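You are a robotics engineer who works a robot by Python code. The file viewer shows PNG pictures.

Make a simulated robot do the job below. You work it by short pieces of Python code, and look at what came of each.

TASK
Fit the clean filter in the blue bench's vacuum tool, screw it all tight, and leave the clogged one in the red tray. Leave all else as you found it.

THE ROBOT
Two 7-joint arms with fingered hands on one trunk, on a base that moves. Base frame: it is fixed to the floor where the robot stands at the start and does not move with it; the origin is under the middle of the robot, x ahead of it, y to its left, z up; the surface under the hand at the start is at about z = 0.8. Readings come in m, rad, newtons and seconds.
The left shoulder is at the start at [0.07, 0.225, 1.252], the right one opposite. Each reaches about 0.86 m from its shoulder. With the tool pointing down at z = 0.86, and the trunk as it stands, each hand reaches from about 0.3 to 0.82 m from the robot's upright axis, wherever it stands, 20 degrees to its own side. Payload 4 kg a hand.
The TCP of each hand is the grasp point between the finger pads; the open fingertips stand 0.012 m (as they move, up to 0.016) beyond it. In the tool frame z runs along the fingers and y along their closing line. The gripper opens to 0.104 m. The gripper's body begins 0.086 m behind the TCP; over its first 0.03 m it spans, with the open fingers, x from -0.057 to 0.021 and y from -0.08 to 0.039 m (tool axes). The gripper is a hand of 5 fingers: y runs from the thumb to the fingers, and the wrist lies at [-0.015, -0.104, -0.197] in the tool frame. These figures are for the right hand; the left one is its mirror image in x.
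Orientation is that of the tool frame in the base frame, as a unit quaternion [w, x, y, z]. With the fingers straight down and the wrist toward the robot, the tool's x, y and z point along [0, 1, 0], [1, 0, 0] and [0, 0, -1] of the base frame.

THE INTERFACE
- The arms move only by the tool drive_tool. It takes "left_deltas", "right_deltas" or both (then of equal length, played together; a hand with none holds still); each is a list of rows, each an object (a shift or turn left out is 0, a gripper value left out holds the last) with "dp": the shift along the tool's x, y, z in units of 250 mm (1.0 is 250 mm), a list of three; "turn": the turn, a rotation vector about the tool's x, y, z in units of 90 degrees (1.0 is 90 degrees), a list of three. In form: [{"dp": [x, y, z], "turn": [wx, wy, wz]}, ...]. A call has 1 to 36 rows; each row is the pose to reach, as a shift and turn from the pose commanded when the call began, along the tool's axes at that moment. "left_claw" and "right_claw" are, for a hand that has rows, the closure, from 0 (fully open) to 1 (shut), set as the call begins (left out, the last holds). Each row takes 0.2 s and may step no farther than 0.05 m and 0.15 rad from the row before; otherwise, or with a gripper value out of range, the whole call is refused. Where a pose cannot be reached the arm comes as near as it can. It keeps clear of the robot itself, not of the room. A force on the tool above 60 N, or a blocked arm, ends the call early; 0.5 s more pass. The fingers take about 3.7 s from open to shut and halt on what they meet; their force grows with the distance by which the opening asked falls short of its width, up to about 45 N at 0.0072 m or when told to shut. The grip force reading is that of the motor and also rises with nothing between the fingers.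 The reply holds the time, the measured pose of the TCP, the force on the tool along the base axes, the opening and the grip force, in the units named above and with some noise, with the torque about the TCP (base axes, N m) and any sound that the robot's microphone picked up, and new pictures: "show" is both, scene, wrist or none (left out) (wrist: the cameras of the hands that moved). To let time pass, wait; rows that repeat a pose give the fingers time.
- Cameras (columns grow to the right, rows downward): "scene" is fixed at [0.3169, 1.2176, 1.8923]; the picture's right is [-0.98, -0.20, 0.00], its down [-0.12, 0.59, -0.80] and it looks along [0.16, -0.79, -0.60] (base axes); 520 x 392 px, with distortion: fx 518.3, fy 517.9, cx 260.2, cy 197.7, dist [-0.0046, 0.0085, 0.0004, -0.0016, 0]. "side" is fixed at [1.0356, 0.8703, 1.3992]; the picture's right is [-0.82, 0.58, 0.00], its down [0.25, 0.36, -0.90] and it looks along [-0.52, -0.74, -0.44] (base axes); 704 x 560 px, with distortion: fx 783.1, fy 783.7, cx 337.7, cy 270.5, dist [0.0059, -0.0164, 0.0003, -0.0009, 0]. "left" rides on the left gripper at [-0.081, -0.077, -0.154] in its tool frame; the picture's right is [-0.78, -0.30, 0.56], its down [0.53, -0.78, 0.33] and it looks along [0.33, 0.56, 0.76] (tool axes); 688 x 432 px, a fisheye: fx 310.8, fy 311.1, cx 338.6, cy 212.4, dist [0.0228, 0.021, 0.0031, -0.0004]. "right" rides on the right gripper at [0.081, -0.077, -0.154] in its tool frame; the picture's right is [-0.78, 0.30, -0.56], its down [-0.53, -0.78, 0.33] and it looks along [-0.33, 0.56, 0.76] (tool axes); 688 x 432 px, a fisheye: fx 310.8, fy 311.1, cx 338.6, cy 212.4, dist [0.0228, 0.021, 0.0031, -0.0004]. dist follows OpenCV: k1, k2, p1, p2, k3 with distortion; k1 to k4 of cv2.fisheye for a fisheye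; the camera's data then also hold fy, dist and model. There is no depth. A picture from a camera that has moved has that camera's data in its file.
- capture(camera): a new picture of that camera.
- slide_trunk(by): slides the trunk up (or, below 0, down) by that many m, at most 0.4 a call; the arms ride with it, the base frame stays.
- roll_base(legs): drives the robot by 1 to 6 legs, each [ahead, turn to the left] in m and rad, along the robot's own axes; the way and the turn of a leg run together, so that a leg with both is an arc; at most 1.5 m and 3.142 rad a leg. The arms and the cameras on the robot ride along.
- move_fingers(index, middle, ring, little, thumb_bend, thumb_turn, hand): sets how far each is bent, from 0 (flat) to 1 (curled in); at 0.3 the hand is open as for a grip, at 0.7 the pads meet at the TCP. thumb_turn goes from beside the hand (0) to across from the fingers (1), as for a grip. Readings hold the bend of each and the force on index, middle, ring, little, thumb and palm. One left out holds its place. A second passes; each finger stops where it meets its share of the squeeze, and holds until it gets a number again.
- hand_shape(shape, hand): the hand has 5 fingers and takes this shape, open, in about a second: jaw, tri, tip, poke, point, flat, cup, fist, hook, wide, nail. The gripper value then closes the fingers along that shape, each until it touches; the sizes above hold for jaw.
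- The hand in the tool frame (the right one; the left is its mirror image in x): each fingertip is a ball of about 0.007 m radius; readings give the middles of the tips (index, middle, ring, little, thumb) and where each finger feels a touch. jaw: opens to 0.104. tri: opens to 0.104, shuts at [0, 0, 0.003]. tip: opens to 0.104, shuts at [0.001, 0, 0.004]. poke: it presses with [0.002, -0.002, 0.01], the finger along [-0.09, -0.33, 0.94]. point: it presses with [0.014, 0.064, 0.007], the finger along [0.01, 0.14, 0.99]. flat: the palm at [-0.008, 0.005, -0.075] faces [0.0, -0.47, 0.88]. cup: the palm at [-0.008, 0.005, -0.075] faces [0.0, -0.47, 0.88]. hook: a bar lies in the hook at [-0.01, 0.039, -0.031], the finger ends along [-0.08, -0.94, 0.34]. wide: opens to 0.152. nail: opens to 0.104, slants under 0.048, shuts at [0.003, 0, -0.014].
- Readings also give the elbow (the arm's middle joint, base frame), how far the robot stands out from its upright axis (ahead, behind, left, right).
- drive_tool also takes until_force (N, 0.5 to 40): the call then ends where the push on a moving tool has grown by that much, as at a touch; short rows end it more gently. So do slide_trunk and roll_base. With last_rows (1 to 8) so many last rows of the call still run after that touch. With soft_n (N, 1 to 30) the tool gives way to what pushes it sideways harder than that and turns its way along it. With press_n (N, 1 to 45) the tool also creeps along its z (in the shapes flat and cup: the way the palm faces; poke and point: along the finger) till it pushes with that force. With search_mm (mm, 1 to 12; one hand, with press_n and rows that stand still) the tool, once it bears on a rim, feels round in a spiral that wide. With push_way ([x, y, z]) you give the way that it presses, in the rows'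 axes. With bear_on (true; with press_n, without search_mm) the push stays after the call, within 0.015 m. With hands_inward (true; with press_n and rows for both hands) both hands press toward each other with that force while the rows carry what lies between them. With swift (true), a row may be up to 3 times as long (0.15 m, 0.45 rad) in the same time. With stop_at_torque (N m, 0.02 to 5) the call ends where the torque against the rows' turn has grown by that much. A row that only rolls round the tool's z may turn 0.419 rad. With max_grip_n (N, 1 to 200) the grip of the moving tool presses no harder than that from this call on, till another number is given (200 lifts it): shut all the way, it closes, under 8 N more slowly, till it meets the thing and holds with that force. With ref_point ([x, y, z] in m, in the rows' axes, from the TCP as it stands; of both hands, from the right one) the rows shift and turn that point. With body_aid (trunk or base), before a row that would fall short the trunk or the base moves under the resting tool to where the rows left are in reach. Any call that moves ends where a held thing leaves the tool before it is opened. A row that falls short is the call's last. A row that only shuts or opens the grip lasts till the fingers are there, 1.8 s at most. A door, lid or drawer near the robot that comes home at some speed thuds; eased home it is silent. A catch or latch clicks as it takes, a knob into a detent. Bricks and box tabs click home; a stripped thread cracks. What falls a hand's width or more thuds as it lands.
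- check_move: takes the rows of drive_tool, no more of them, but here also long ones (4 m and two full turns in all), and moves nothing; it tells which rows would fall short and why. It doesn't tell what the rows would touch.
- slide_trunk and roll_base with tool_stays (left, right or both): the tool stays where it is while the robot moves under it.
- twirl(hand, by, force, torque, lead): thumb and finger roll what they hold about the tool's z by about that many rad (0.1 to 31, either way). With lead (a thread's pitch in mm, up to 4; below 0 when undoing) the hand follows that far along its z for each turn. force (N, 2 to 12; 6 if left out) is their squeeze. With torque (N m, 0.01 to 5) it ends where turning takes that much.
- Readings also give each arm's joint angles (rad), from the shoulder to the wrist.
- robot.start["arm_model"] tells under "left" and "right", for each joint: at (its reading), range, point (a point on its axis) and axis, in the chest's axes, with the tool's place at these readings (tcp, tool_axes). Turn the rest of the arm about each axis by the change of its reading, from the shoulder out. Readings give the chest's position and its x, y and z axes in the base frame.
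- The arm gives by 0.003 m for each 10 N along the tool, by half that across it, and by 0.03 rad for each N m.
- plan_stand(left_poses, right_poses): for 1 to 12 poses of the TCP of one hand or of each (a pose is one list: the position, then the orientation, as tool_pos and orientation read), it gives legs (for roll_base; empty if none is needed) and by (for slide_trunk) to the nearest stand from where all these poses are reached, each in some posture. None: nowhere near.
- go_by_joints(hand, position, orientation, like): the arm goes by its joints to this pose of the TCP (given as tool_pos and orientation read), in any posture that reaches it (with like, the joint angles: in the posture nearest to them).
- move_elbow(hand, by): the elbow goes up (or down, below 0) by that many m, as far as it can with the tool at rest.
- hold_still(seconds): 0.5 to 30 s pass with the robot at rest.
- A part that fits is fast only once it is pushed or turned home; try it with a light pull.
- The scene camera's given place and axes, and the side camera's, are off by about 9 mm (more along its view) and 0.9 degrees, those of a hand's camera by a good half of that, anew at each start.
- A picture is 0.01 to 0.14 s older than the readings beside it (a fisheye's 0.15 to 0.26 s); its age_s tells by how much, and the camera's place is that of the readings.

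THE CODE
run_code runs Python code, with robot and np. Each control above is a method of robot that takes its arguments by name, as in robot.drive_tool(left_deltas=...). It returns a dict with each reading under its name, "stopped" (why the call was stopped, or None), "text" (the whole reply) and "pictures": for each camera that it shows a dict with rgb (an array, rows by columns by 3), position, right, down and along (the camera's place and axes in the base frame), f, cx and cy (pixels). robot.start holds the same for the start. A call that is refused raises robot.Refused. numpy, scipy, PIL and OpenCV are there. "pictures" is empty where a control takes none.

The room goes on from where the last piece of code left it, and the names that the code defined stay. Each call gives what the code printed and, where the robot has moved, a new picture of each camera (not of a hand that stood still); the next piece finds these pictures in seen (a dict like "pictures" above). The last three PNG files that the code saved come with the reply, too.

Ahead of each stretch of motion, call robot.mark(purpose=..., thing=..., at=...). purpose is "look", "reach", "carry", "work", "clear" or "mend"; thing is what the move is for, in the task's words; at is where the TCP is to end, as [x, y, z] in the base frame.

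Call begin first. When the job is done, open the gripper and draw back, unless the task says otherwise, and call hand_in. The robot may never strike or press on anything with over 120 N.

Request:
begin()

```text
The code runs in /workdir/runs/start0.
time: 0.0
left_tool_pos: [0.351, 0.3151, 0.9323]
left_orientation: [0.0, 0.708, 0.707, 0.0]
left_force: [0.8, -1.0, -0.1]
left_torque: [-0.02, -0.03, -0.02]
left_finger_gap: 0.1035
left_grasp_force: 0.1
left_shape: jaw
left_bend: [0.3, 0.3, 0.3, 0.3, 0.3, 0.97]
left_finger forces: [0.0, 0.0, 0.1, 0.0, 0.0, 0.0]
left_fingertips: [[-0.006, 0.0582, 0.0029], [0.0106, 0.0587, 0.0043], [0.0276, 0.0595, 0.0], [0.0429, 0.0577, -0.0188], [0.0001, -0.0599, 0.0016]]
left_joint angles: [-0.482, 0.77, 0.262, 2.51, 0.565, -1.347, 0.482]
left_elbow: [-0.0238, 0.4564, 1.0347]
right_tool_pos: [0.5356, -0.1058, 0.9415]
right_orientation: [0.0, 0.707, 0.707, 0.0]
right_force: [-0.3, 0.1, -0.4]
right_torque: [0.0, 0.02, 0.02]
right_finger_gap: 0.1037
right_grasp_force: 0.1
right_shape: jaw
right_bend: [0.3, 0.3, 0.3, 0.3, 0.3, 0.97]
right_finger forces: [0.0, 0.0, 0.0, 0.0, 0.1, 0.0]
right_fingertips: [[0.006, 0.0586, 0.0034], [-0.0111, 0.0589, 0.004], [-0.0279, 0.0593, -0.0002], [-0.043, 0.0572, -0.0195], [-0.0002, -0.0592, 0.0017]]
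right_joint angles: [0.417, 0.129, -0.443, 1.95, 0.016, -1.689, 0.463]
right_elbow: [0.2191, -0.2606, 0.9605]
trunk travel left (down, up): [-0.747, 0.193]
robot x, y, heading: [0.0014, 0.0009, 0.001]
stands out: [0.612, 0.27, 0.538, 0.323]
chest position: [0.0014, -0.0, 1.2504]
chest axes: [[1.0, 0.0, -0.0002], [0.0, 1.0, -0.0001], [0.0002, 0.0001, 1.0]]
at 0 s; pictures: scene, right, left, side
```

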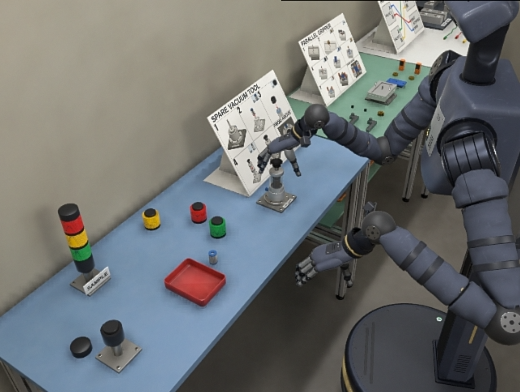

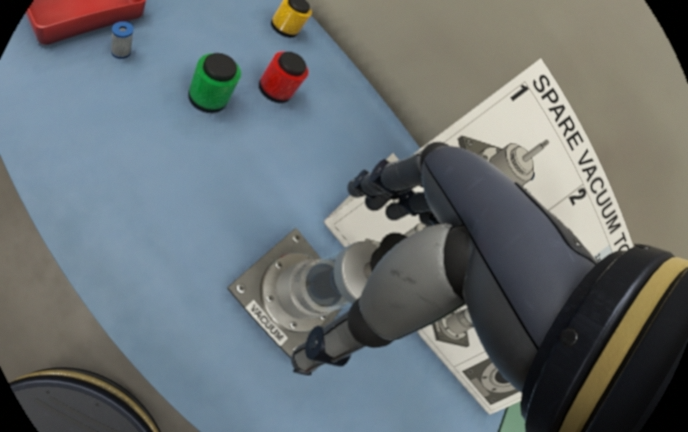

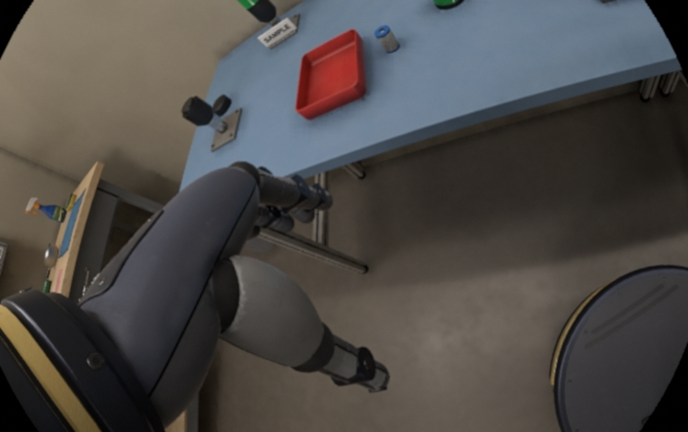

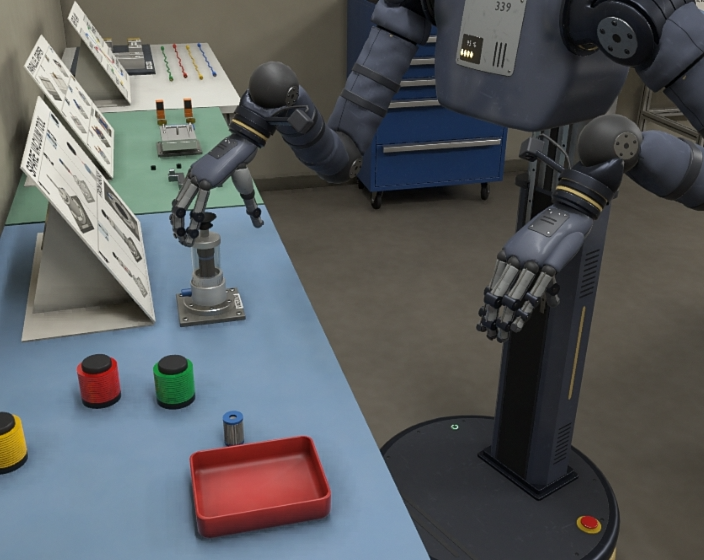

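```python
from PIL import Image
import cv2, os
print(robot.start.keys())
P=robot.start['pictures']
for k,v in P.items():
    print(k,{a:(b if a!='rgb' else b.shape) for a,b in v.items()})
def crop(pic,box,s,name):
    im=Image.fromarray(pic['rgb'] if isinstance(pic,dict) else pic).crop(box)
    im=im.resize((int(im.width*s),int(im.height*s)),Image.LANCZOS); im.save(name); return im
crop(P['scene'],(190,60,330,220),6,'a.png')
crop(P['side'],(150,190,270,340),6,'b.png')
crop(P['right'],(200,40,660,432),2.5,'c.png')
print(robot.start['arm_model'])
```

```text
dict_keys(['stopped', 'text', 'time', 'left_tool_pos', 'left_orientation', 'left_force', 'left_torque', 'left_finger_gap', 'left_grasp_force', 'left_shape', 'left_bend', 'left_finger forces', 'left_fingertips', 'left_joint angles', 'left_elbow', 'right_tool_pos', 'right_orientation', 'right_force', 'right_torque', 'right_finger_gap', 'right_grasp_force', 'right_shape', 'right_bend', 'right_finger forces', 'right_fingertips', 'right_joint angles', 'right_elbow', 'trunk travel left (down, up)', 'robot x, y, heading', 'stands out', 'chest position', 'chest axes', 'pictures', 'arm_model'])
scene {'position': array([0.3169, 1.2176, 1.8923]), 'right': array([-0.9807, -0.1956,  0.    ]), 'down': array([-0.117 ,  0.5868, -0.8012]), 'along': array([ 0.1567, -0.7857, -0.5984]), 'f': 518.3, 'cx': 260.2, 'cy': 197.7, 'fy': 517.9, 'dist': array([-0.0046,  0.0085,  0.0004, -0.0016,  0.    ]), 'model': 'radial', 'age_s': 0.108, 'rgb': (392, 520, 3)}
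right {'position': array([ 0.4594, -0.0241,  1.0962]), 'right': array([ 0.2953, -0.7765,  0.5566]), 'down': array([-0.7768, -0.5343, -0.3333]), 'along': array([ 0.5563, -0.334 , -0.761 ]), 'f': 310.8, 'cx': 338.6, 'cy': 212.4, 'fy': 311.1, 'dist': array([ 0.0228,  0.021 ,  0.0031, -0.0004]), 'model': 'fisheye', 'age_s': 0.206, 'rgb': (432, 688, 3)}
left {'position': array([0.2741, 0.2337, 1.087 ]), 'right': array([-0.2972, -0.7758, -0.5566]), 'down': array([-0.777 ,  0.5353, -0.3313]), 'along': array([ 0.555 ,  0.334 , -0.7619]), 'f': 310.8, 'cx': 338.6, 'cy': 212.4, 'fy': 311.1, 'dist': array([ 0.0228,  0.021 ,  0.0031, -0.0004]), 'model': 'fisheye', 'age_s': 0.201, 'rgb': (432, 688, 3)}
side {'position': array([1.0356, 0.8703, 1.3992]), 'right': array([-0.8172,  0.5763,  0.    ]), 'down': array([ 0.2517,  0.357 , -0.8996]), 'along': array([-0.5184, -0.7351, -0.4368]), 'f': 783.1, 'cx': 337.7, 'cy': 270.5, 'fy': 783.7, 'dist': array([ 0.0059, -0.0164,  0.0003, -0.0009,  0.    ]), 'model': 'radial', 'age_s': 0.103, 'rgb': (560, 704, 3)}
{'left': {'at': [-0.48171, 0.76969, 0.26145, 2.50996, 0.56549, -1.34809, 0.48189], 'range': [[-1.15192, 2.96706], [-0.40143, 2.56563], [-2.56563, 2.56563], [0.03491, 2.51327], [-2.86234, 2.86234], [-2.00713, 2.00713], [-3.00197, 3.00197]], 'point': [[0.0698, 0.1549, 0.0001], [0.0698, 0.2249, 0.0001], [0.0369, 0.2938, -0.0629], [-0.0212, 0.4582, -0.2157], [0.0717, 0.4246, -0.1937], [0.2452, 0.3293, -0.1213], [0.2783, 0.3293, -0.1653]], 'axis': [[0.0, -1.0, -0.0001], [0.8863, 0.0001, -0.4632], [0.3326, -0.696, 0.6364], [-0.0823, -0.6936, -0.7156], [-0.8231, 0.4521, -0.3436], [-0.3705, -0.8861, -0.2783], [-0.6015, 0.0006, 0.7989]], 'slides': [False, False, False, False, False, False, False], 'tcp': [0.3496, 0.3142, -0.3186], 'tool_axes': [[0.0003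, 1.0, -0.0005], [1.0, -0.0003, -0.0004], [-0.0004, -0.0005, -1.0]]}, 'right': {'at': [0.41731, 0.12846, -0.44296, 1.94971, 0.01553, -1.6893, 0.46164], 'range': [[-1.15192, 2.96706], [-0.40143, 2.56563], [-2.56563, 2.56563], [0.03491, 2.51327], [-2.86234, 2.86234], [-2.00713, 2.00713], [-3.00197, 3.00197]], 'point': [[0.0698, -0.1551, 0.0001], [0.0698, -0.2251, 0.0], [0.1096, -0.2378, -0.0897], [0.2195, -0.2589, -0.2928], [0.2966, -0.2143, -0.2449], [0.4314, -0.121, -0.1123], [0.4645, -0.1211, -0.1562]], 'axis': [[0.0, -1.0, -0.0001], [-0.9141, 0.0, -0.4054], [0.4021, -0.128, -0.9066], [0.3449, -0.8961, 0.2795], [0.6393, 0.4422, 0.6291], [0.3555, -0.8954, 0.2682], [0.6015, -0.0004, -0.7989]], 'slides': [False, False, False, False, False, False, False], 'tcp': [0.5357, -0.1061, -0.3096], 'tool_axes': [[0.0004, 1.0, -0.0003], [1.0, -0.0004, -0.0005], [-0.0005, -0.0003, -1.0]]}}
at 0 s; pictures: a.png, b.png, c.png
```

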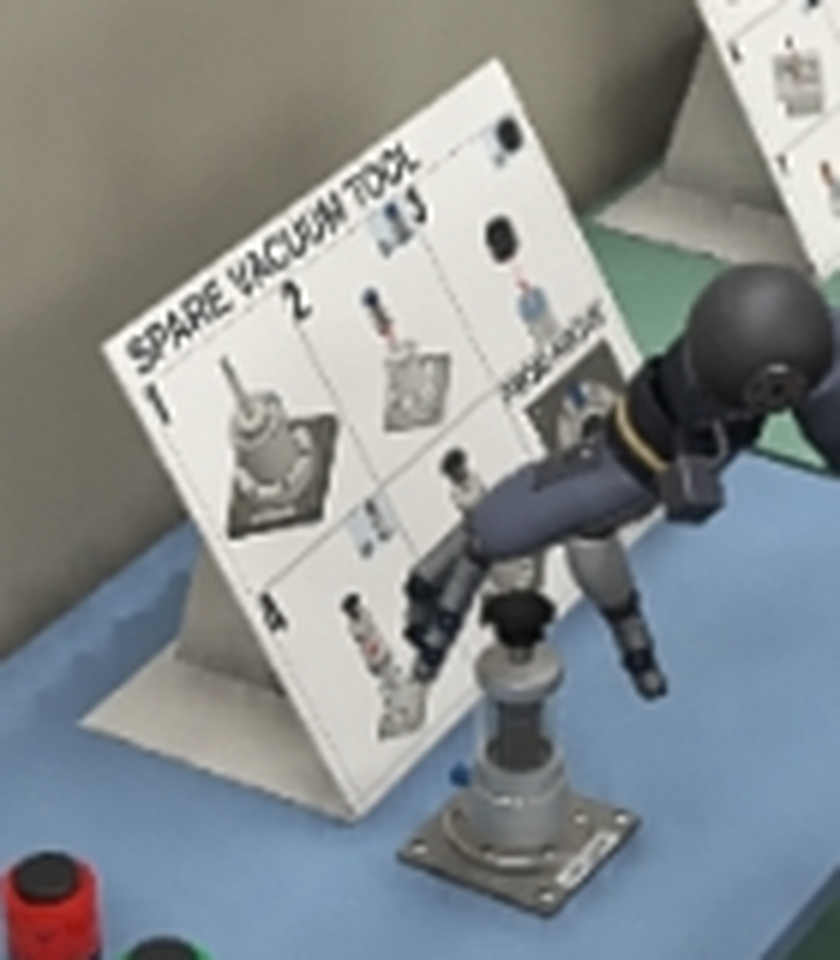

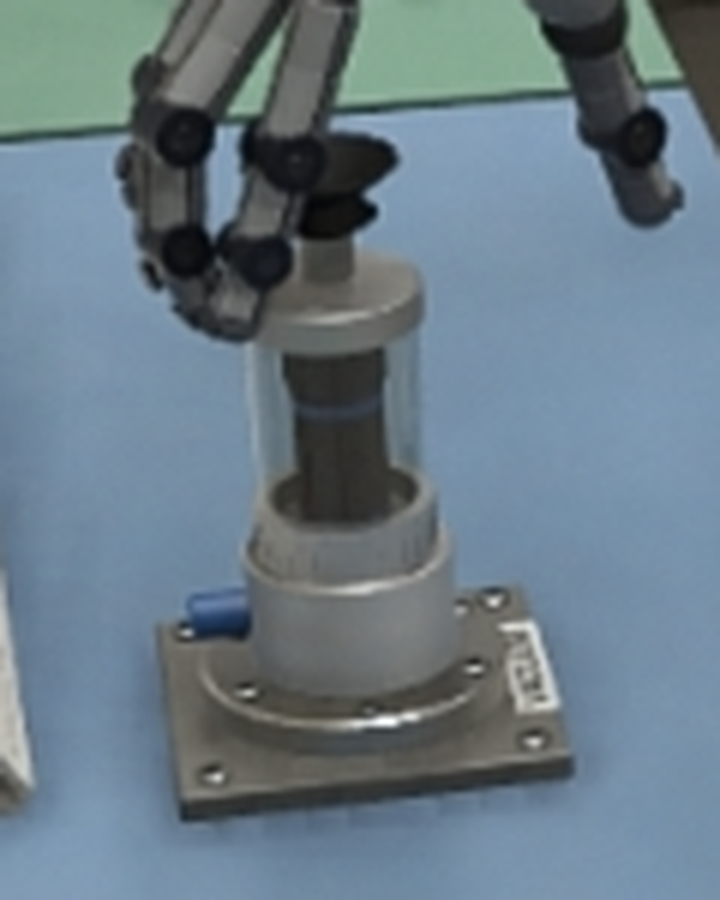

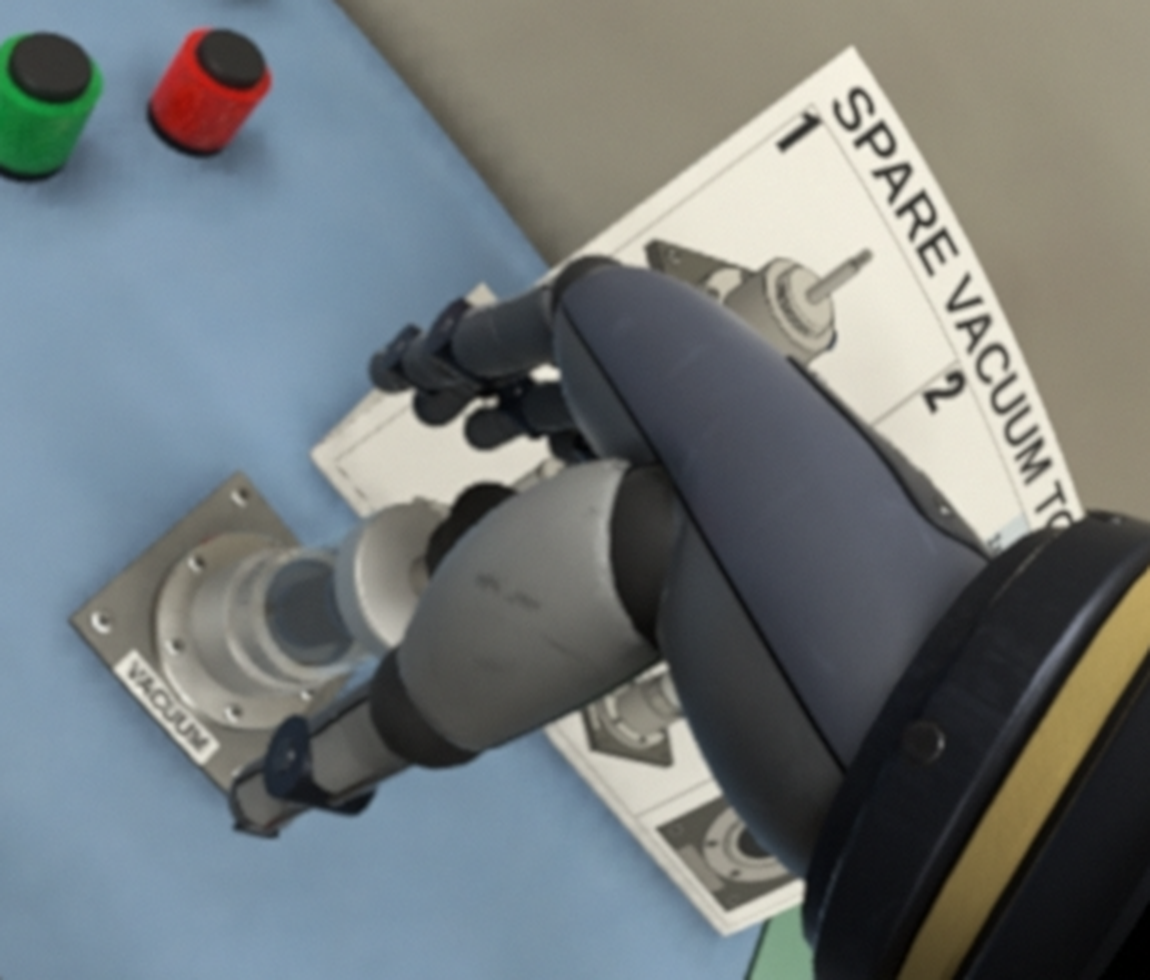

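```python
from scipy.spatial.transform import Rotation as Rot
def K(p): return np.array([[p['f'],0,p['cx']],[0,p['fy'],p['cy']],[0,0,1.]])
def Rc(p):
    M=np.array([p['right'],p['down'],p['along']]).T
    u,s,vt=np.linalg.svd(M); return u@vt
def ray(p,uv):
    pts=np.array(uv,float).reshape(1,1,2)
    if p['model']=='fisheye': n=cv2.fisheye.undistortPoints(pts,K(p),np.array(p['dist'],float)).ravel()
    else: n=cv2.undistortPoints(pts,K(p),np.array(p['dist'],float)).ravel()
    d=Rc(p)@np.array([n[0],n[1],1]); return np.array(p['position']),d/np.linalg.norm(d)
def proj(p,X):
    X=np.atleast_2d(np.array(X,float)); c=(X-p['position'])@Rc(p)
    if p['model']=='fisheye':
        r=np.hypot(c[:,0],c[:,1]); th=np.arctan2(r,c[:,2]); k=p['dist']
        td=th*(1+k[0]*th**2+k[1]*th**4+k[2]*th**6+k[3]*th**8)
        return np.c_[p['f']*td*c[:,0]/r+p['cx'],p['fy']*td*c[:,1]/r+p['cy']]
    return cv2.projectPoints(c,np.zeros(3),np.zeros(3),K(p),np.array(p['dist'],float))[0].reshape(-1,2)
def onz(p,uv,z):
    o,d=ray(p,uv); return o+d*(z-o[2])/d[2]
def tri(obs):
    A=np.zeros((3,3));b=np.zeros(3);R=[]
    for p,uv in obs:
        o,d=ray(p,uv);M=np.eye(3)-np.outer(d,d);A+=M;b+=M@o;R.append((o,M))
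    X=np.linalg.solve(A,b); return X,[round(float(np.linalg.norm(M@(X-o))),4) for o,M in R]
def cap(cam,n=8):
    rs=[robot.capture(camera=cam) for i in range(n)]
    p=dict(rs[-1]['pictures'][cam]); p['rgb']=np.mean([r['pictures'][cam]['rgb'].astype(float) for r in rs],0).round().astype(np.uint8)
    for k in ['position','right','down','along']: p[k]=np.mean([r['pictures'][cam][k] for r in rs],0)
    return p
r=robot.capture(camera='side'); print(r['text'])
A0={c:cap(c,10) for c in ['scene','side','right','left']}
crop(A0['side'],(0,80,180,350),4,'a.png')
crop(A0['side'],(160,190,260,340),7,'b.png')
crop(A0['side'],(180,390,340,550),6,'c.png')
```

```text
taken
at 0 s; pictures: a.png, b.png, c.png
```

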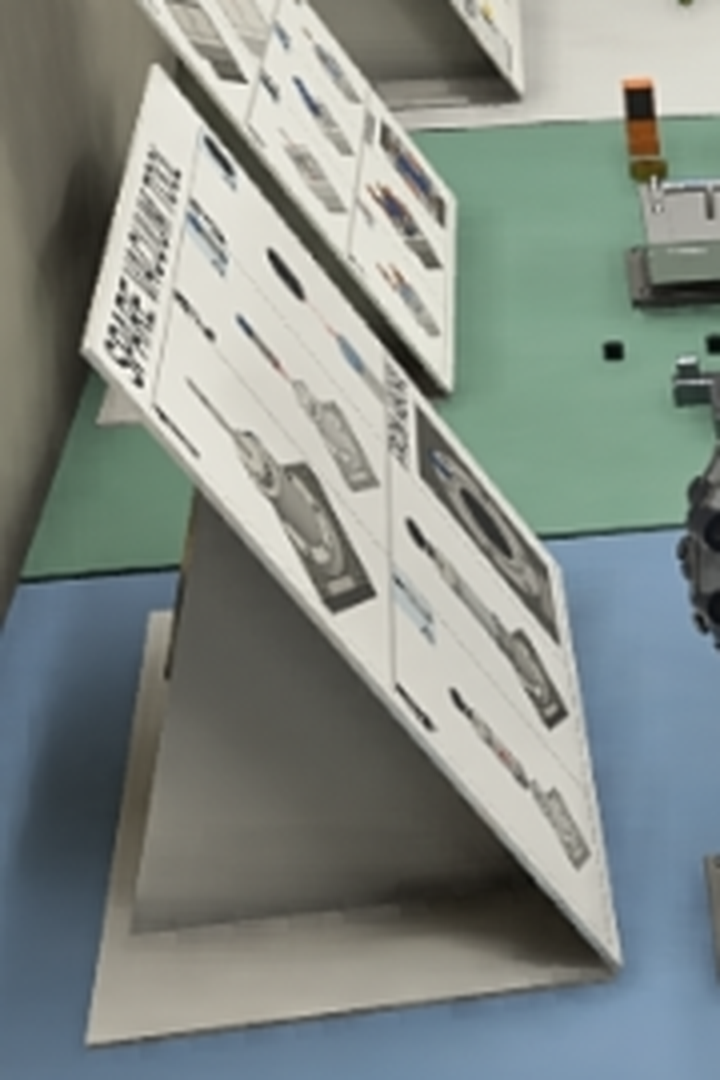

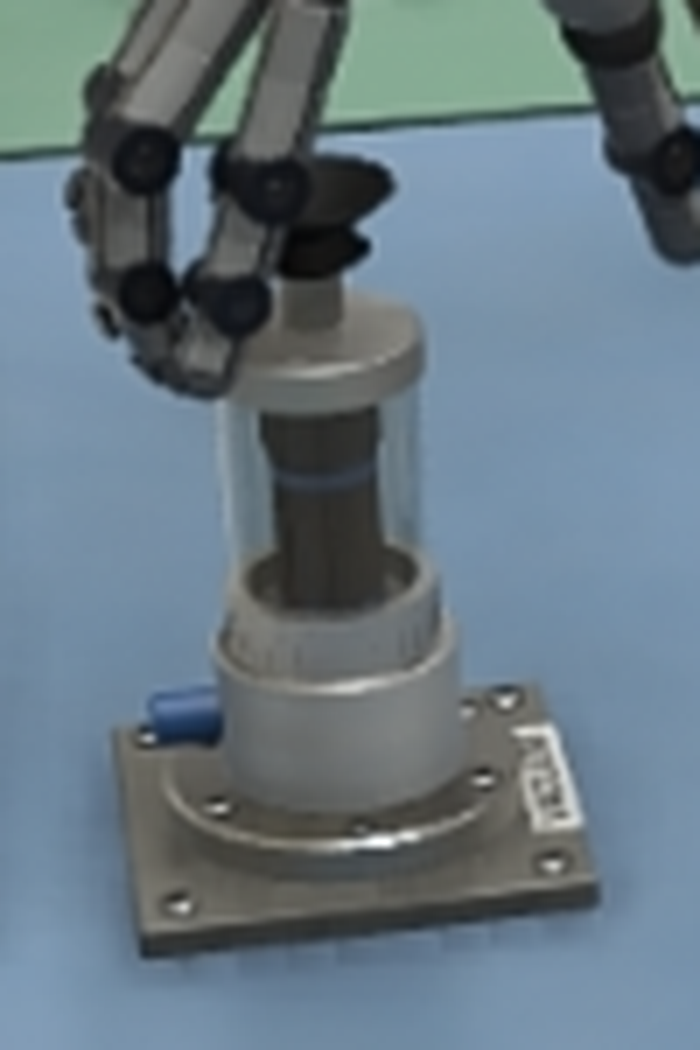

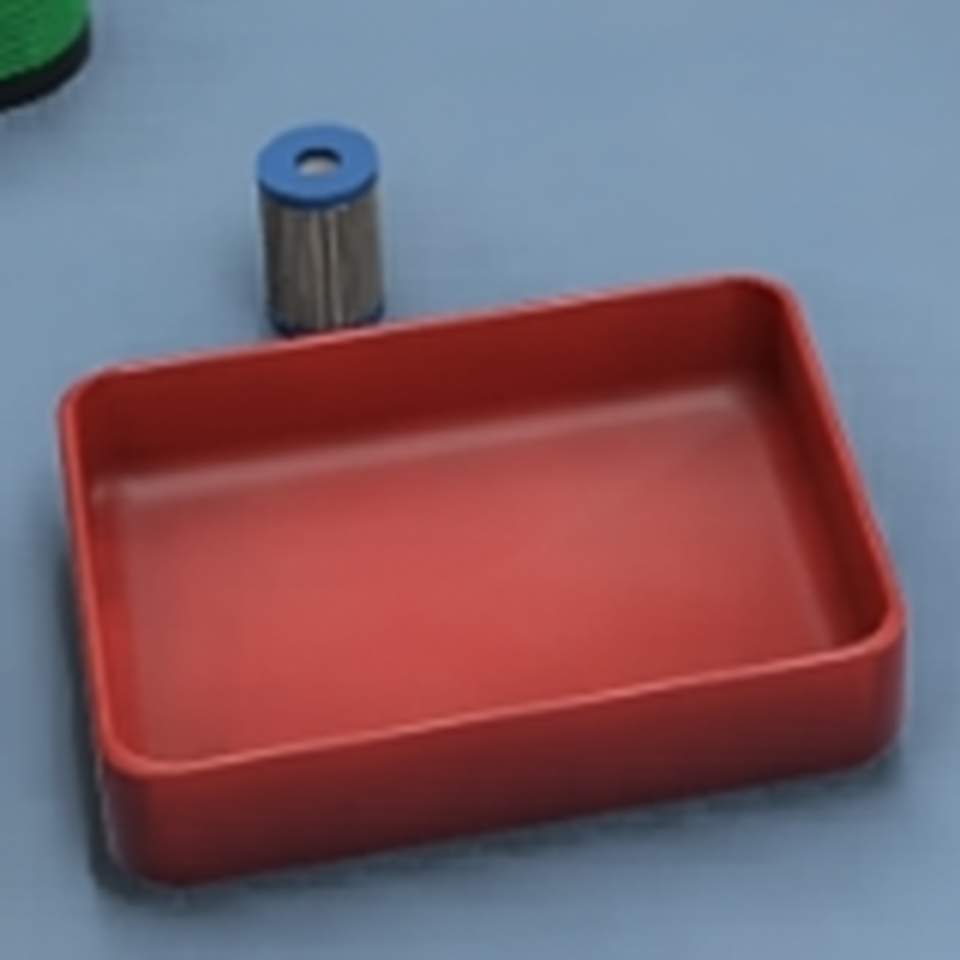

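```python
def rect(p,corners,W=1200,H=1000):
    Hm=cv2.getPerspectiveTransform(np.float32(corners),np.float32([[0,0],[W,0],[W,H],[0,H]]))
    return cv2.warpPerspective(p['rgb'],Hm,(W,H),flags=cv2.INTER_LANCZOS4)
Image.fromarray(rect(A0['side'],[(21,167),(39,96),(141,222),(155,321)])).save('a.png')
crop(A0['scene'],(200,65,310,215),7,'b.png')
crop(A0['right'],(220,210,420,390),5,'c.png')
```

```text
at 0 s; pictures: a.png, b.png, c.png
```

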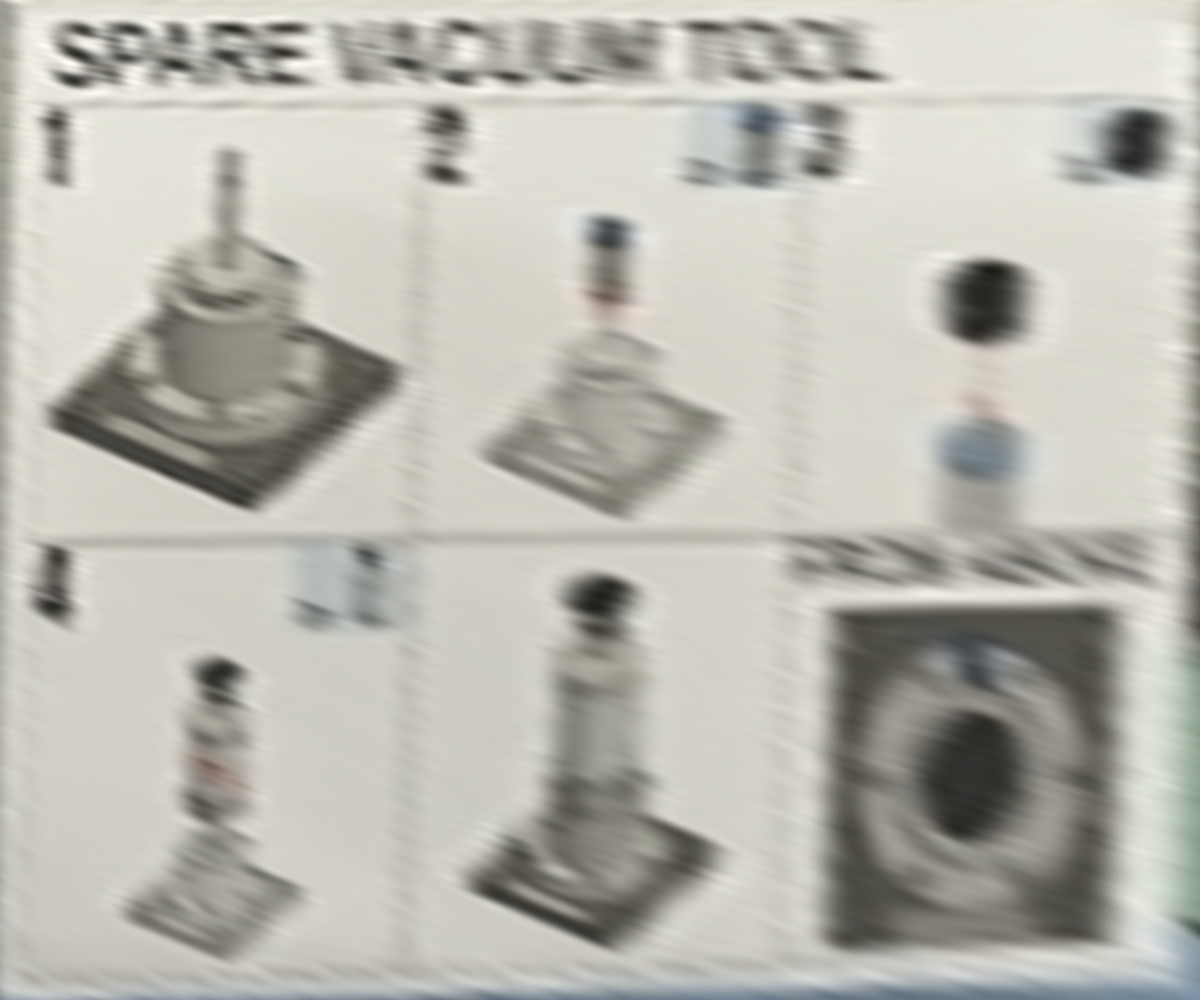

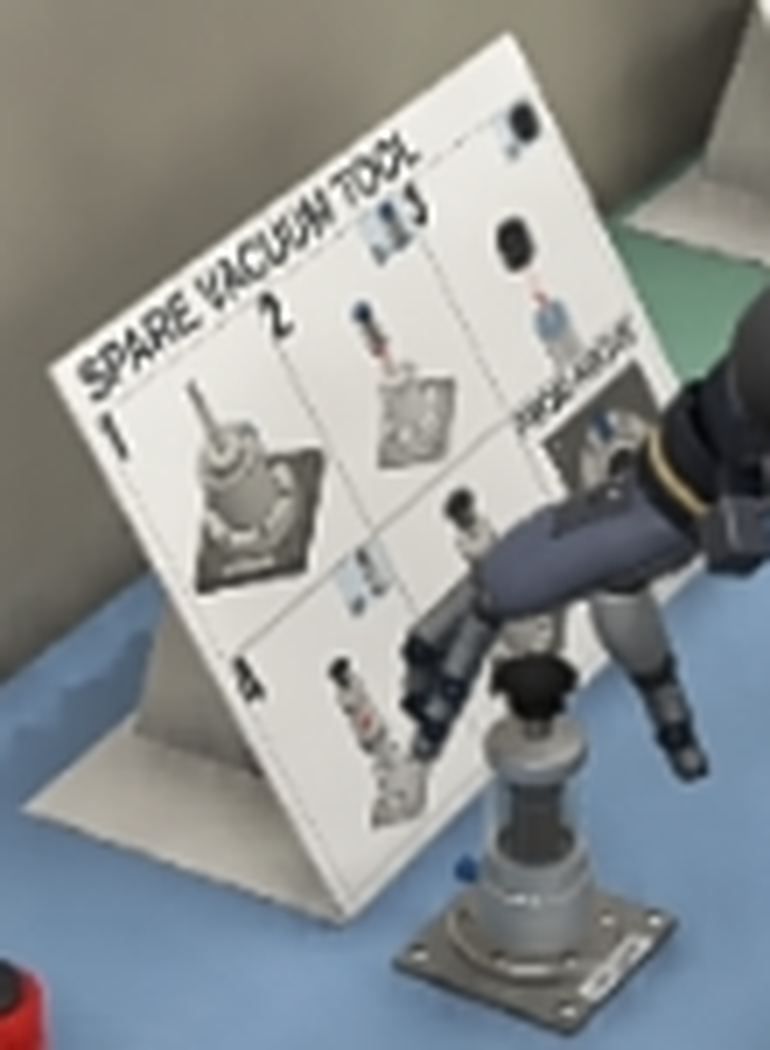

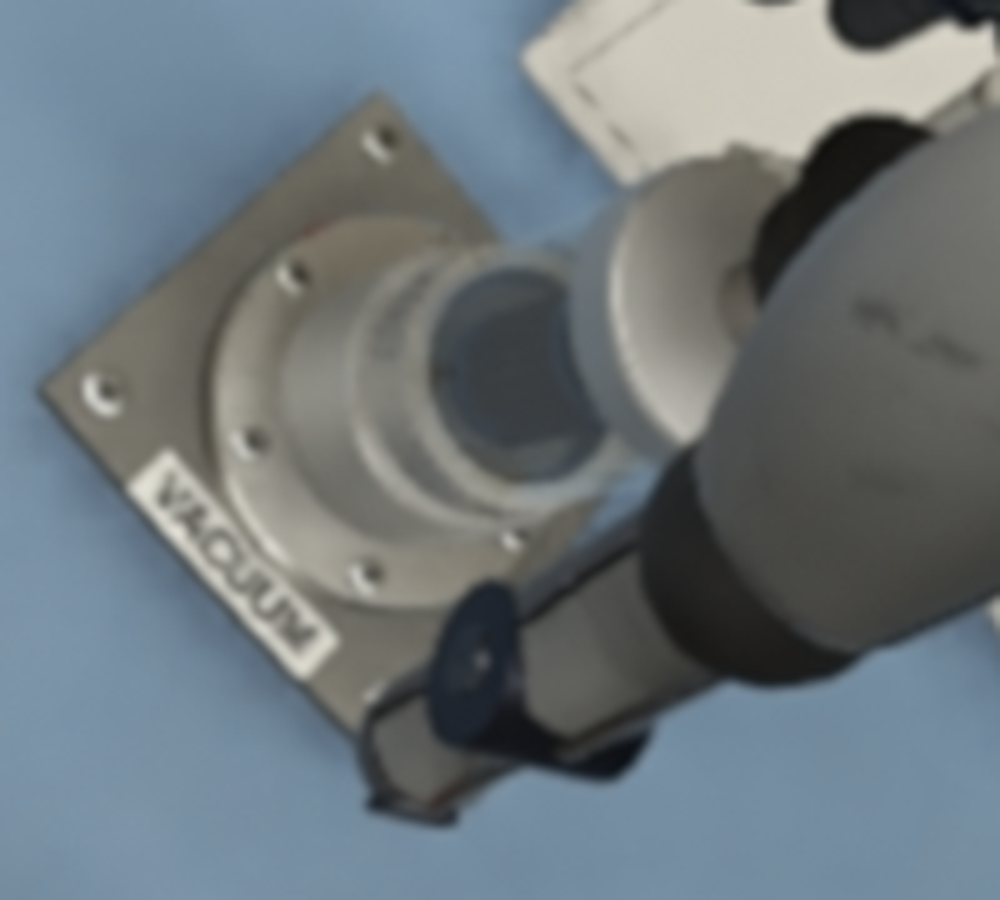

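```python
from PIL import ImageDraw
def gcrop(pic,box,s,name=None,step=10,pts=None,lines=None,gain=1.0):
    a=pic['rgb'] if isinstance(pic,dict) else pic
    if gain!=1.0: a=(255*(a/255.)**(1/gain)).astype(np.uint8)
    im=Image.fromarray(a).crop(box); im=im.resize((int(im.width*s),int(im.height*s)),Image.BICUBIC)
    d=ImageDraw.Draw(im)
    T=lambda u,v:((u-box[0]+.5)*s,(v-box[1]+.5)*s)
    if step:
        for u in range((box[0]//step+1)*step,box[2],step):
            x,_=T(u,0); d.line([x,0,x,8],fill=(255,255,0)); d.text((x+2,8),str(u),fill=(255,255,0))
            for v in range((box[1]//step+1)*step,box[3],step):
                x,y=T(u,v); d.ellipse([x-1,y-1,x+1,y+1],fill=(255,255,0))
        for v in range((box[1]//step+1)*step,box[3],step):
            _,y=T(0,v); d.line([0,y,8,y],fill=(255,255,0)); d.text((10,y-5),str(v),fill=(255,255,0))
    if pts is not None:
        for u,v in pts:
            x,y=T(u,v); d.line([x-5,y,x+5,y],fill=(255,0,255)); d.line([x,y-5,x,y+5],fill=(255,0,255))
    for L in (lines or []):
        d.line([T(*q) for q in L],fill=(0,255,0))
    if name: im.save(name)
    return im
gcrop(A0['right'],(20,0,330,130),4.5,'a.png',20)
gcrop(A0['scene'],(135,190,245,312),9,'b.png')
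gcrop(A0['left'],(280,10,420,130),8,'c.png')
```

```text
at 0 s; pictures: a.png, b.png, c.png
```

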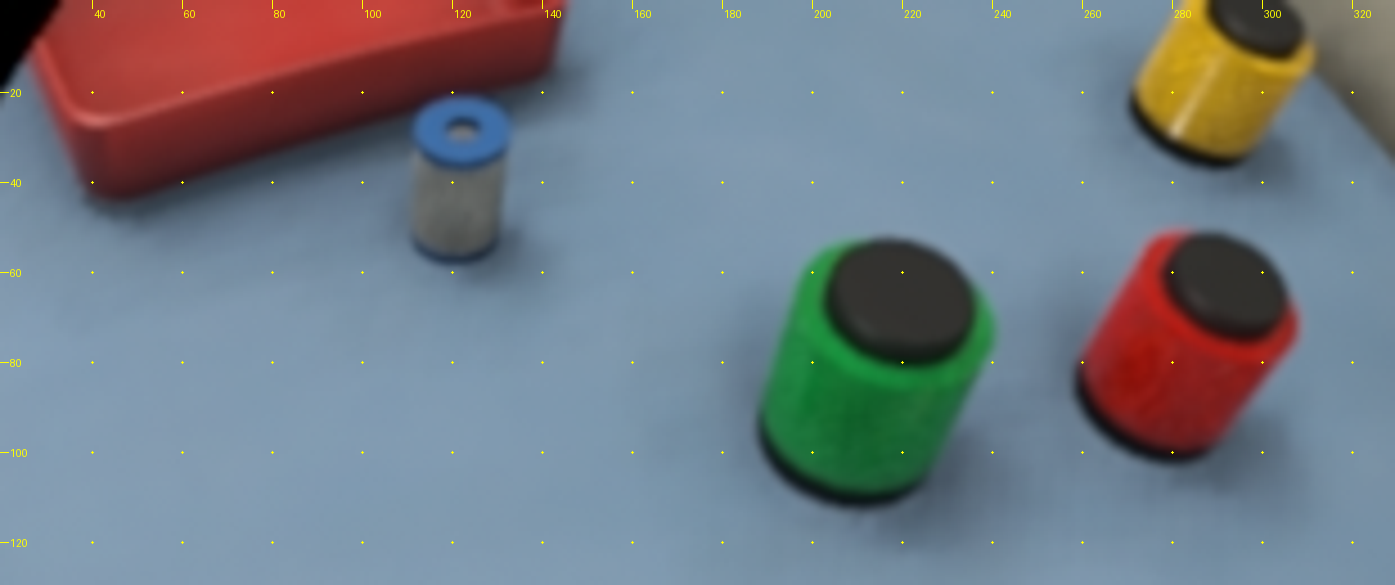

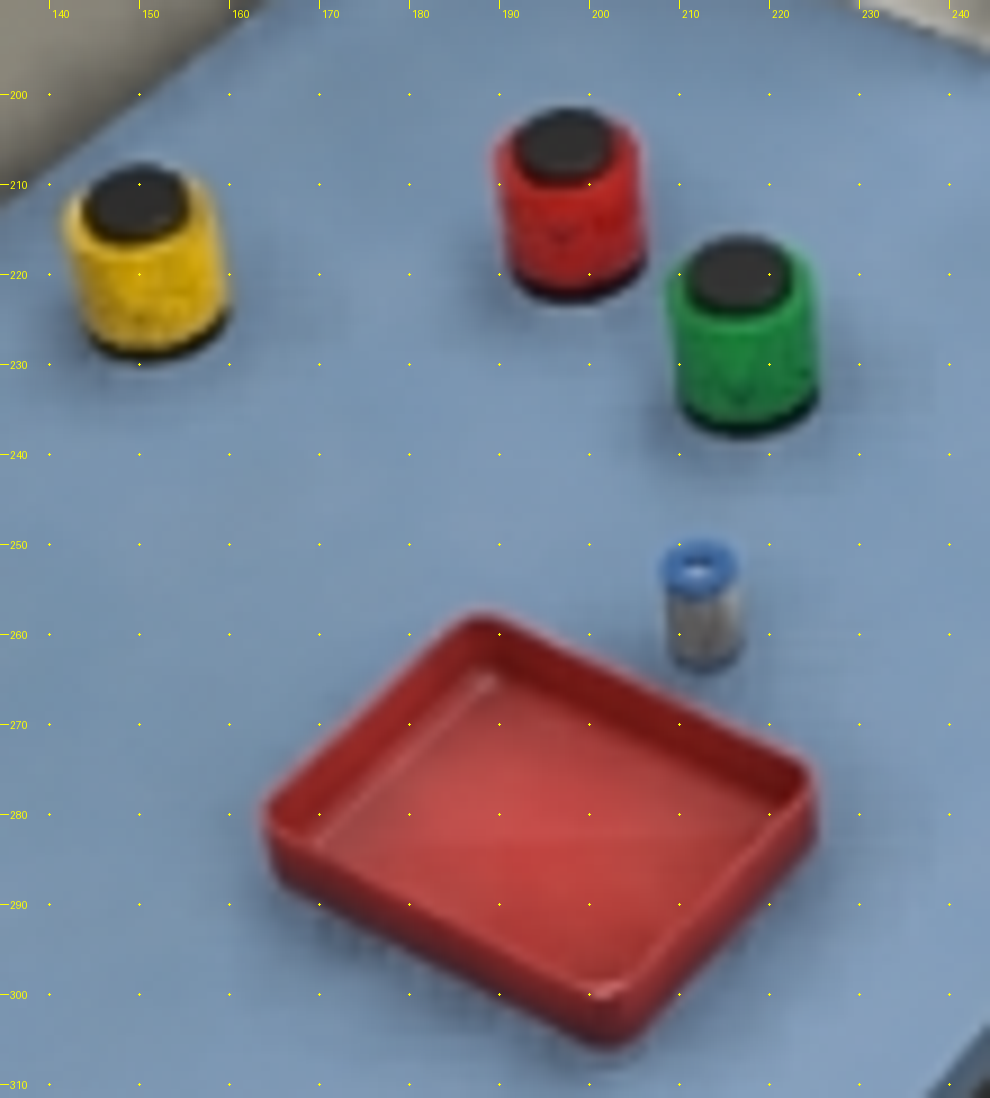

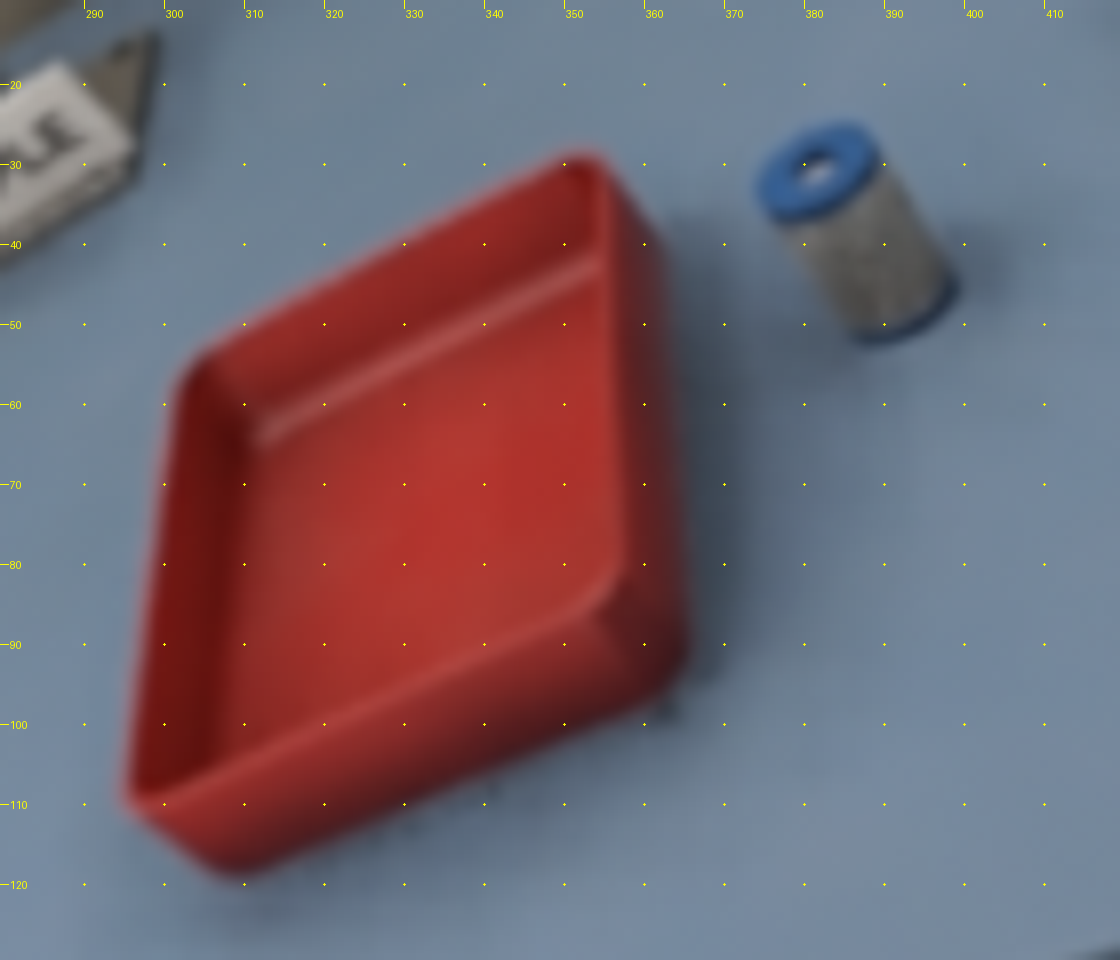

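```python
def Rq(q): return Rot.from_quat([q[1],q[2],q[3],q[0]]).as_matrix()
def tips(r,h): return np.array(r[h+'_tool_pos'])+np.array(r[h+'_fingertips'])@Rq(r[h+'_orientation']).T
S=robot.start
TT=np.vstack([tips(S,'right'),tips(S,'left')])
gcrop(A0['side'],(0,340,260,480),5,'a.png',20)
im1=gcrop(A0['side'],(160,180,280,260),7,None,10,proj(A0['side'],TT))
im2=gcrop(A0['side'],(460,270,580,350),7,None,10,proj(A0['side'],TT))
def stack(ims,name,h=False):
    if h:
        o=Image.new('RGB',(sum(i.width for i in ims),max(i.height for i in ims)));x=0
        for i in ims:o.paste(i,(x,0));x+=i.width
    else:
        o=Image.new('RGB',(max(i.width for i in ims),sum(i.height for i in ims)));y=0
        for i in ims:o.paste(i,(0,y));y+=i.height
    o.save(name)
stack([im1,im2],'b.png')
im1=gcrop(A0['scene'],(240,130,320,190),10,None,10,proj(A0['scene'],TT))
im2=gcrop(A0['scene'],(285,240,365,300),10,None,10,proj(A0['scene'],TT))
stack([im1,im2],'c.png')
```

```text
at 0 s; pictures: a.png, b.png, c.png
```

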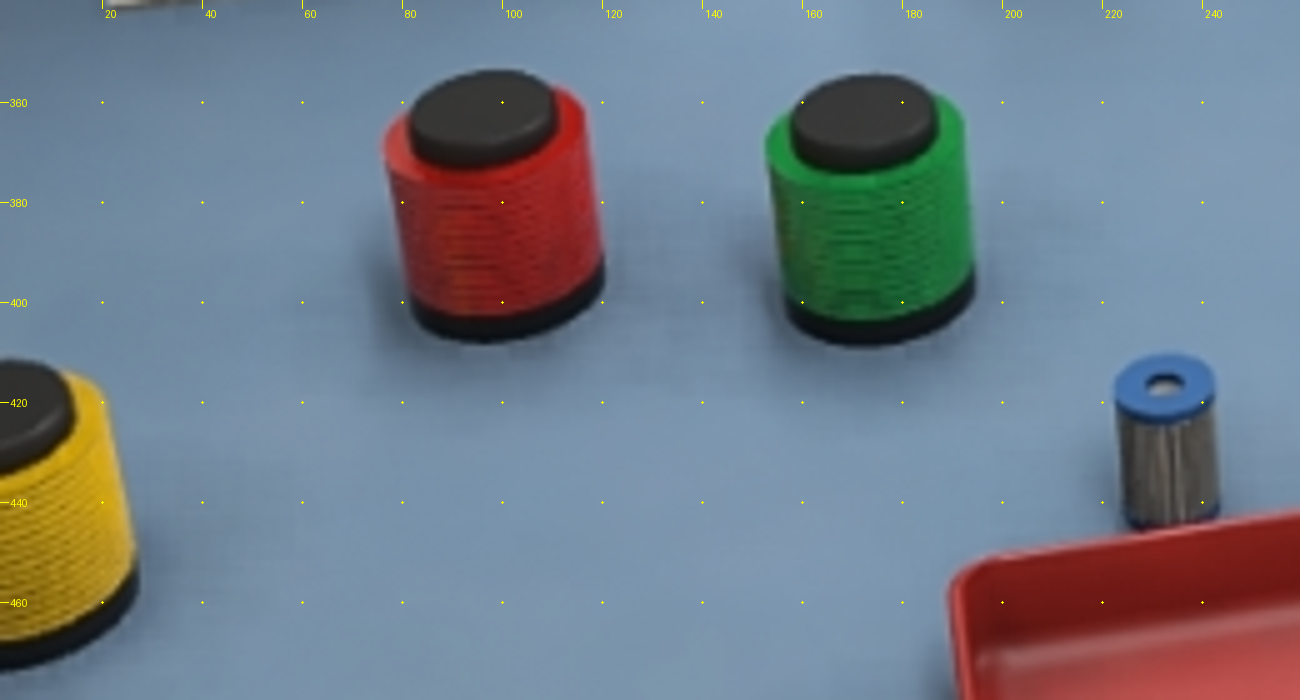

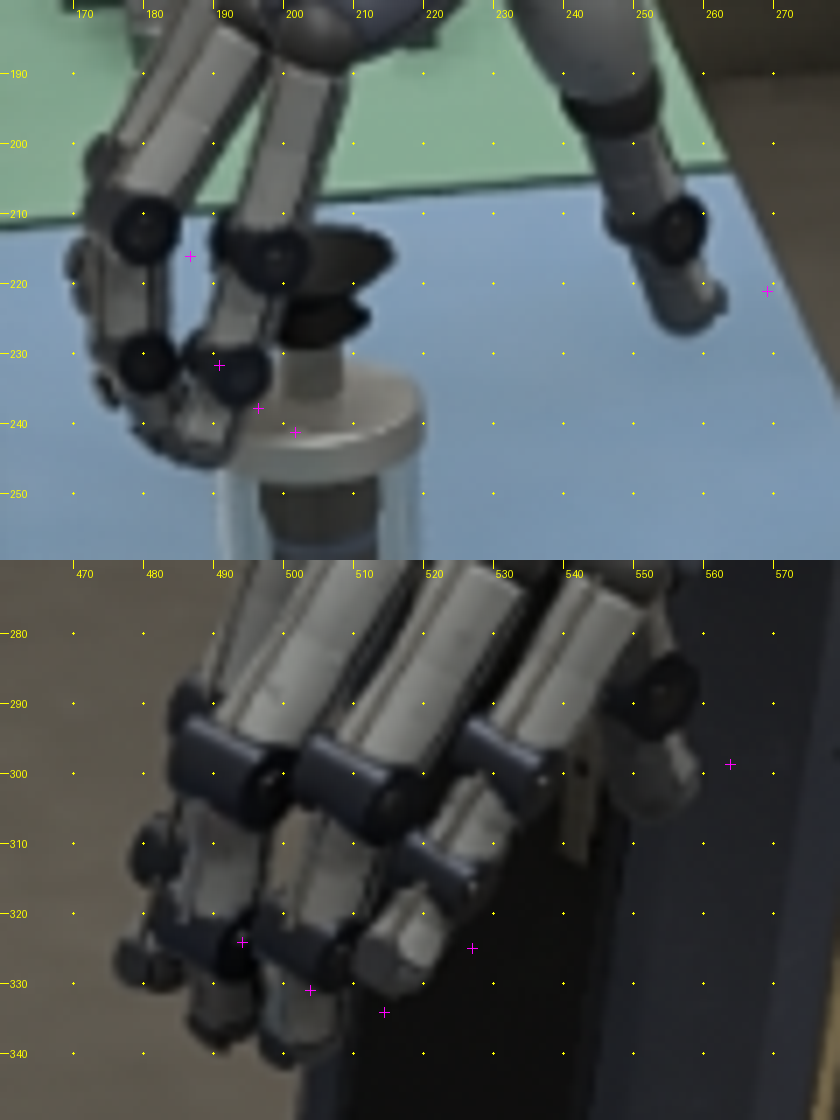

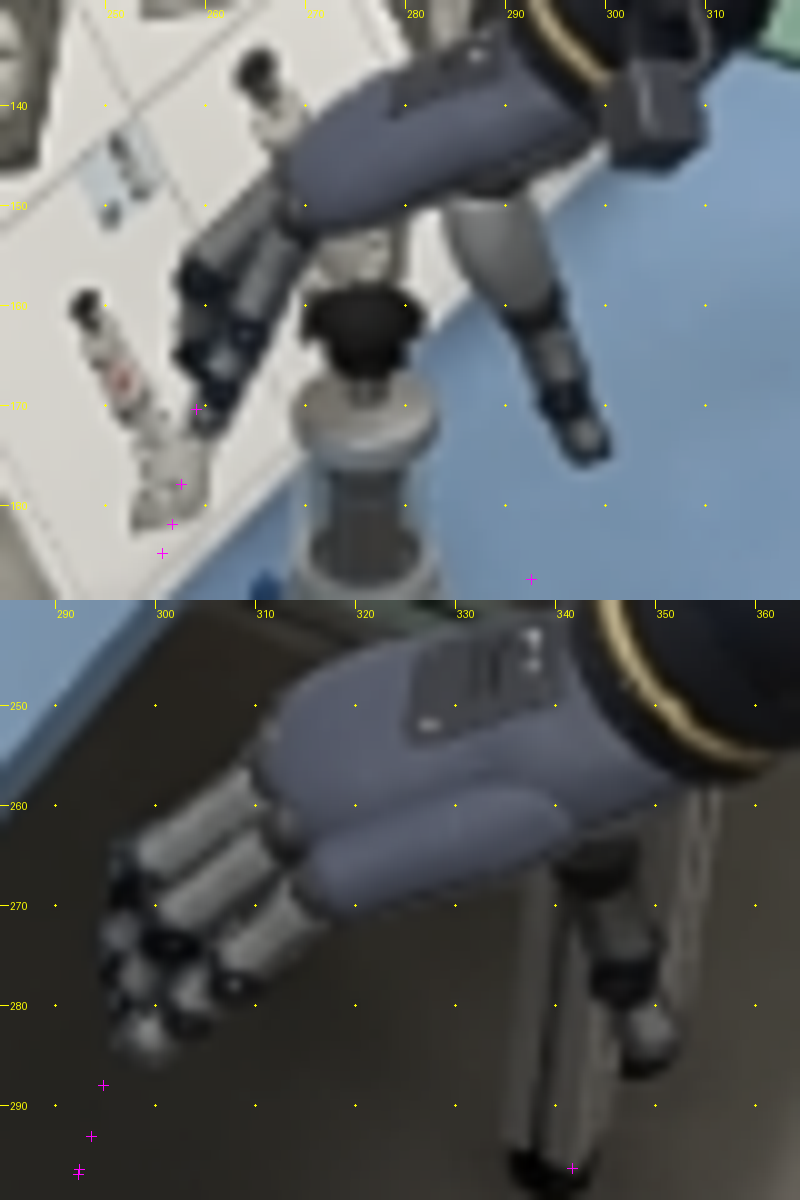

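```python
def ball(p,X,r=0.007,n=40):
    d=np.array(X)-p['position'];d/=np.linalg.norm(d);a=np.cross(d,[0,0,1.]);a/=np.linalg.norm(a);b=np.cross(d,a)
    t=np.linspace(0,2*np.pi,n); return proj(p,X+r*(np.outer(np.cos(t),a)+np.outer(np.sin(t),b)))
def circ(p,c,r,n=60):
    t=np.linspace(0,2*np.pi,n); return proj(p,np.array(c)+r*np.c_[np.cos(t),np.sin(t),0*t])
gcrop(A0['right'],(270,140,450,390),4.5,'a.png',20,proj(A0['right'],TT[:5]),[ball(A0['right'],t) for t in TT[:5]],gain=1.4)
gcrop(A0['left'],(230,160,410,410),4.5,'b.png',20,proj(A0['left'],TT[5:]),[ball(A0['left'],t) for t in TT[5:]],gain=1.4)
```

```text
at 0 s; pictures: a.png, b.png
```

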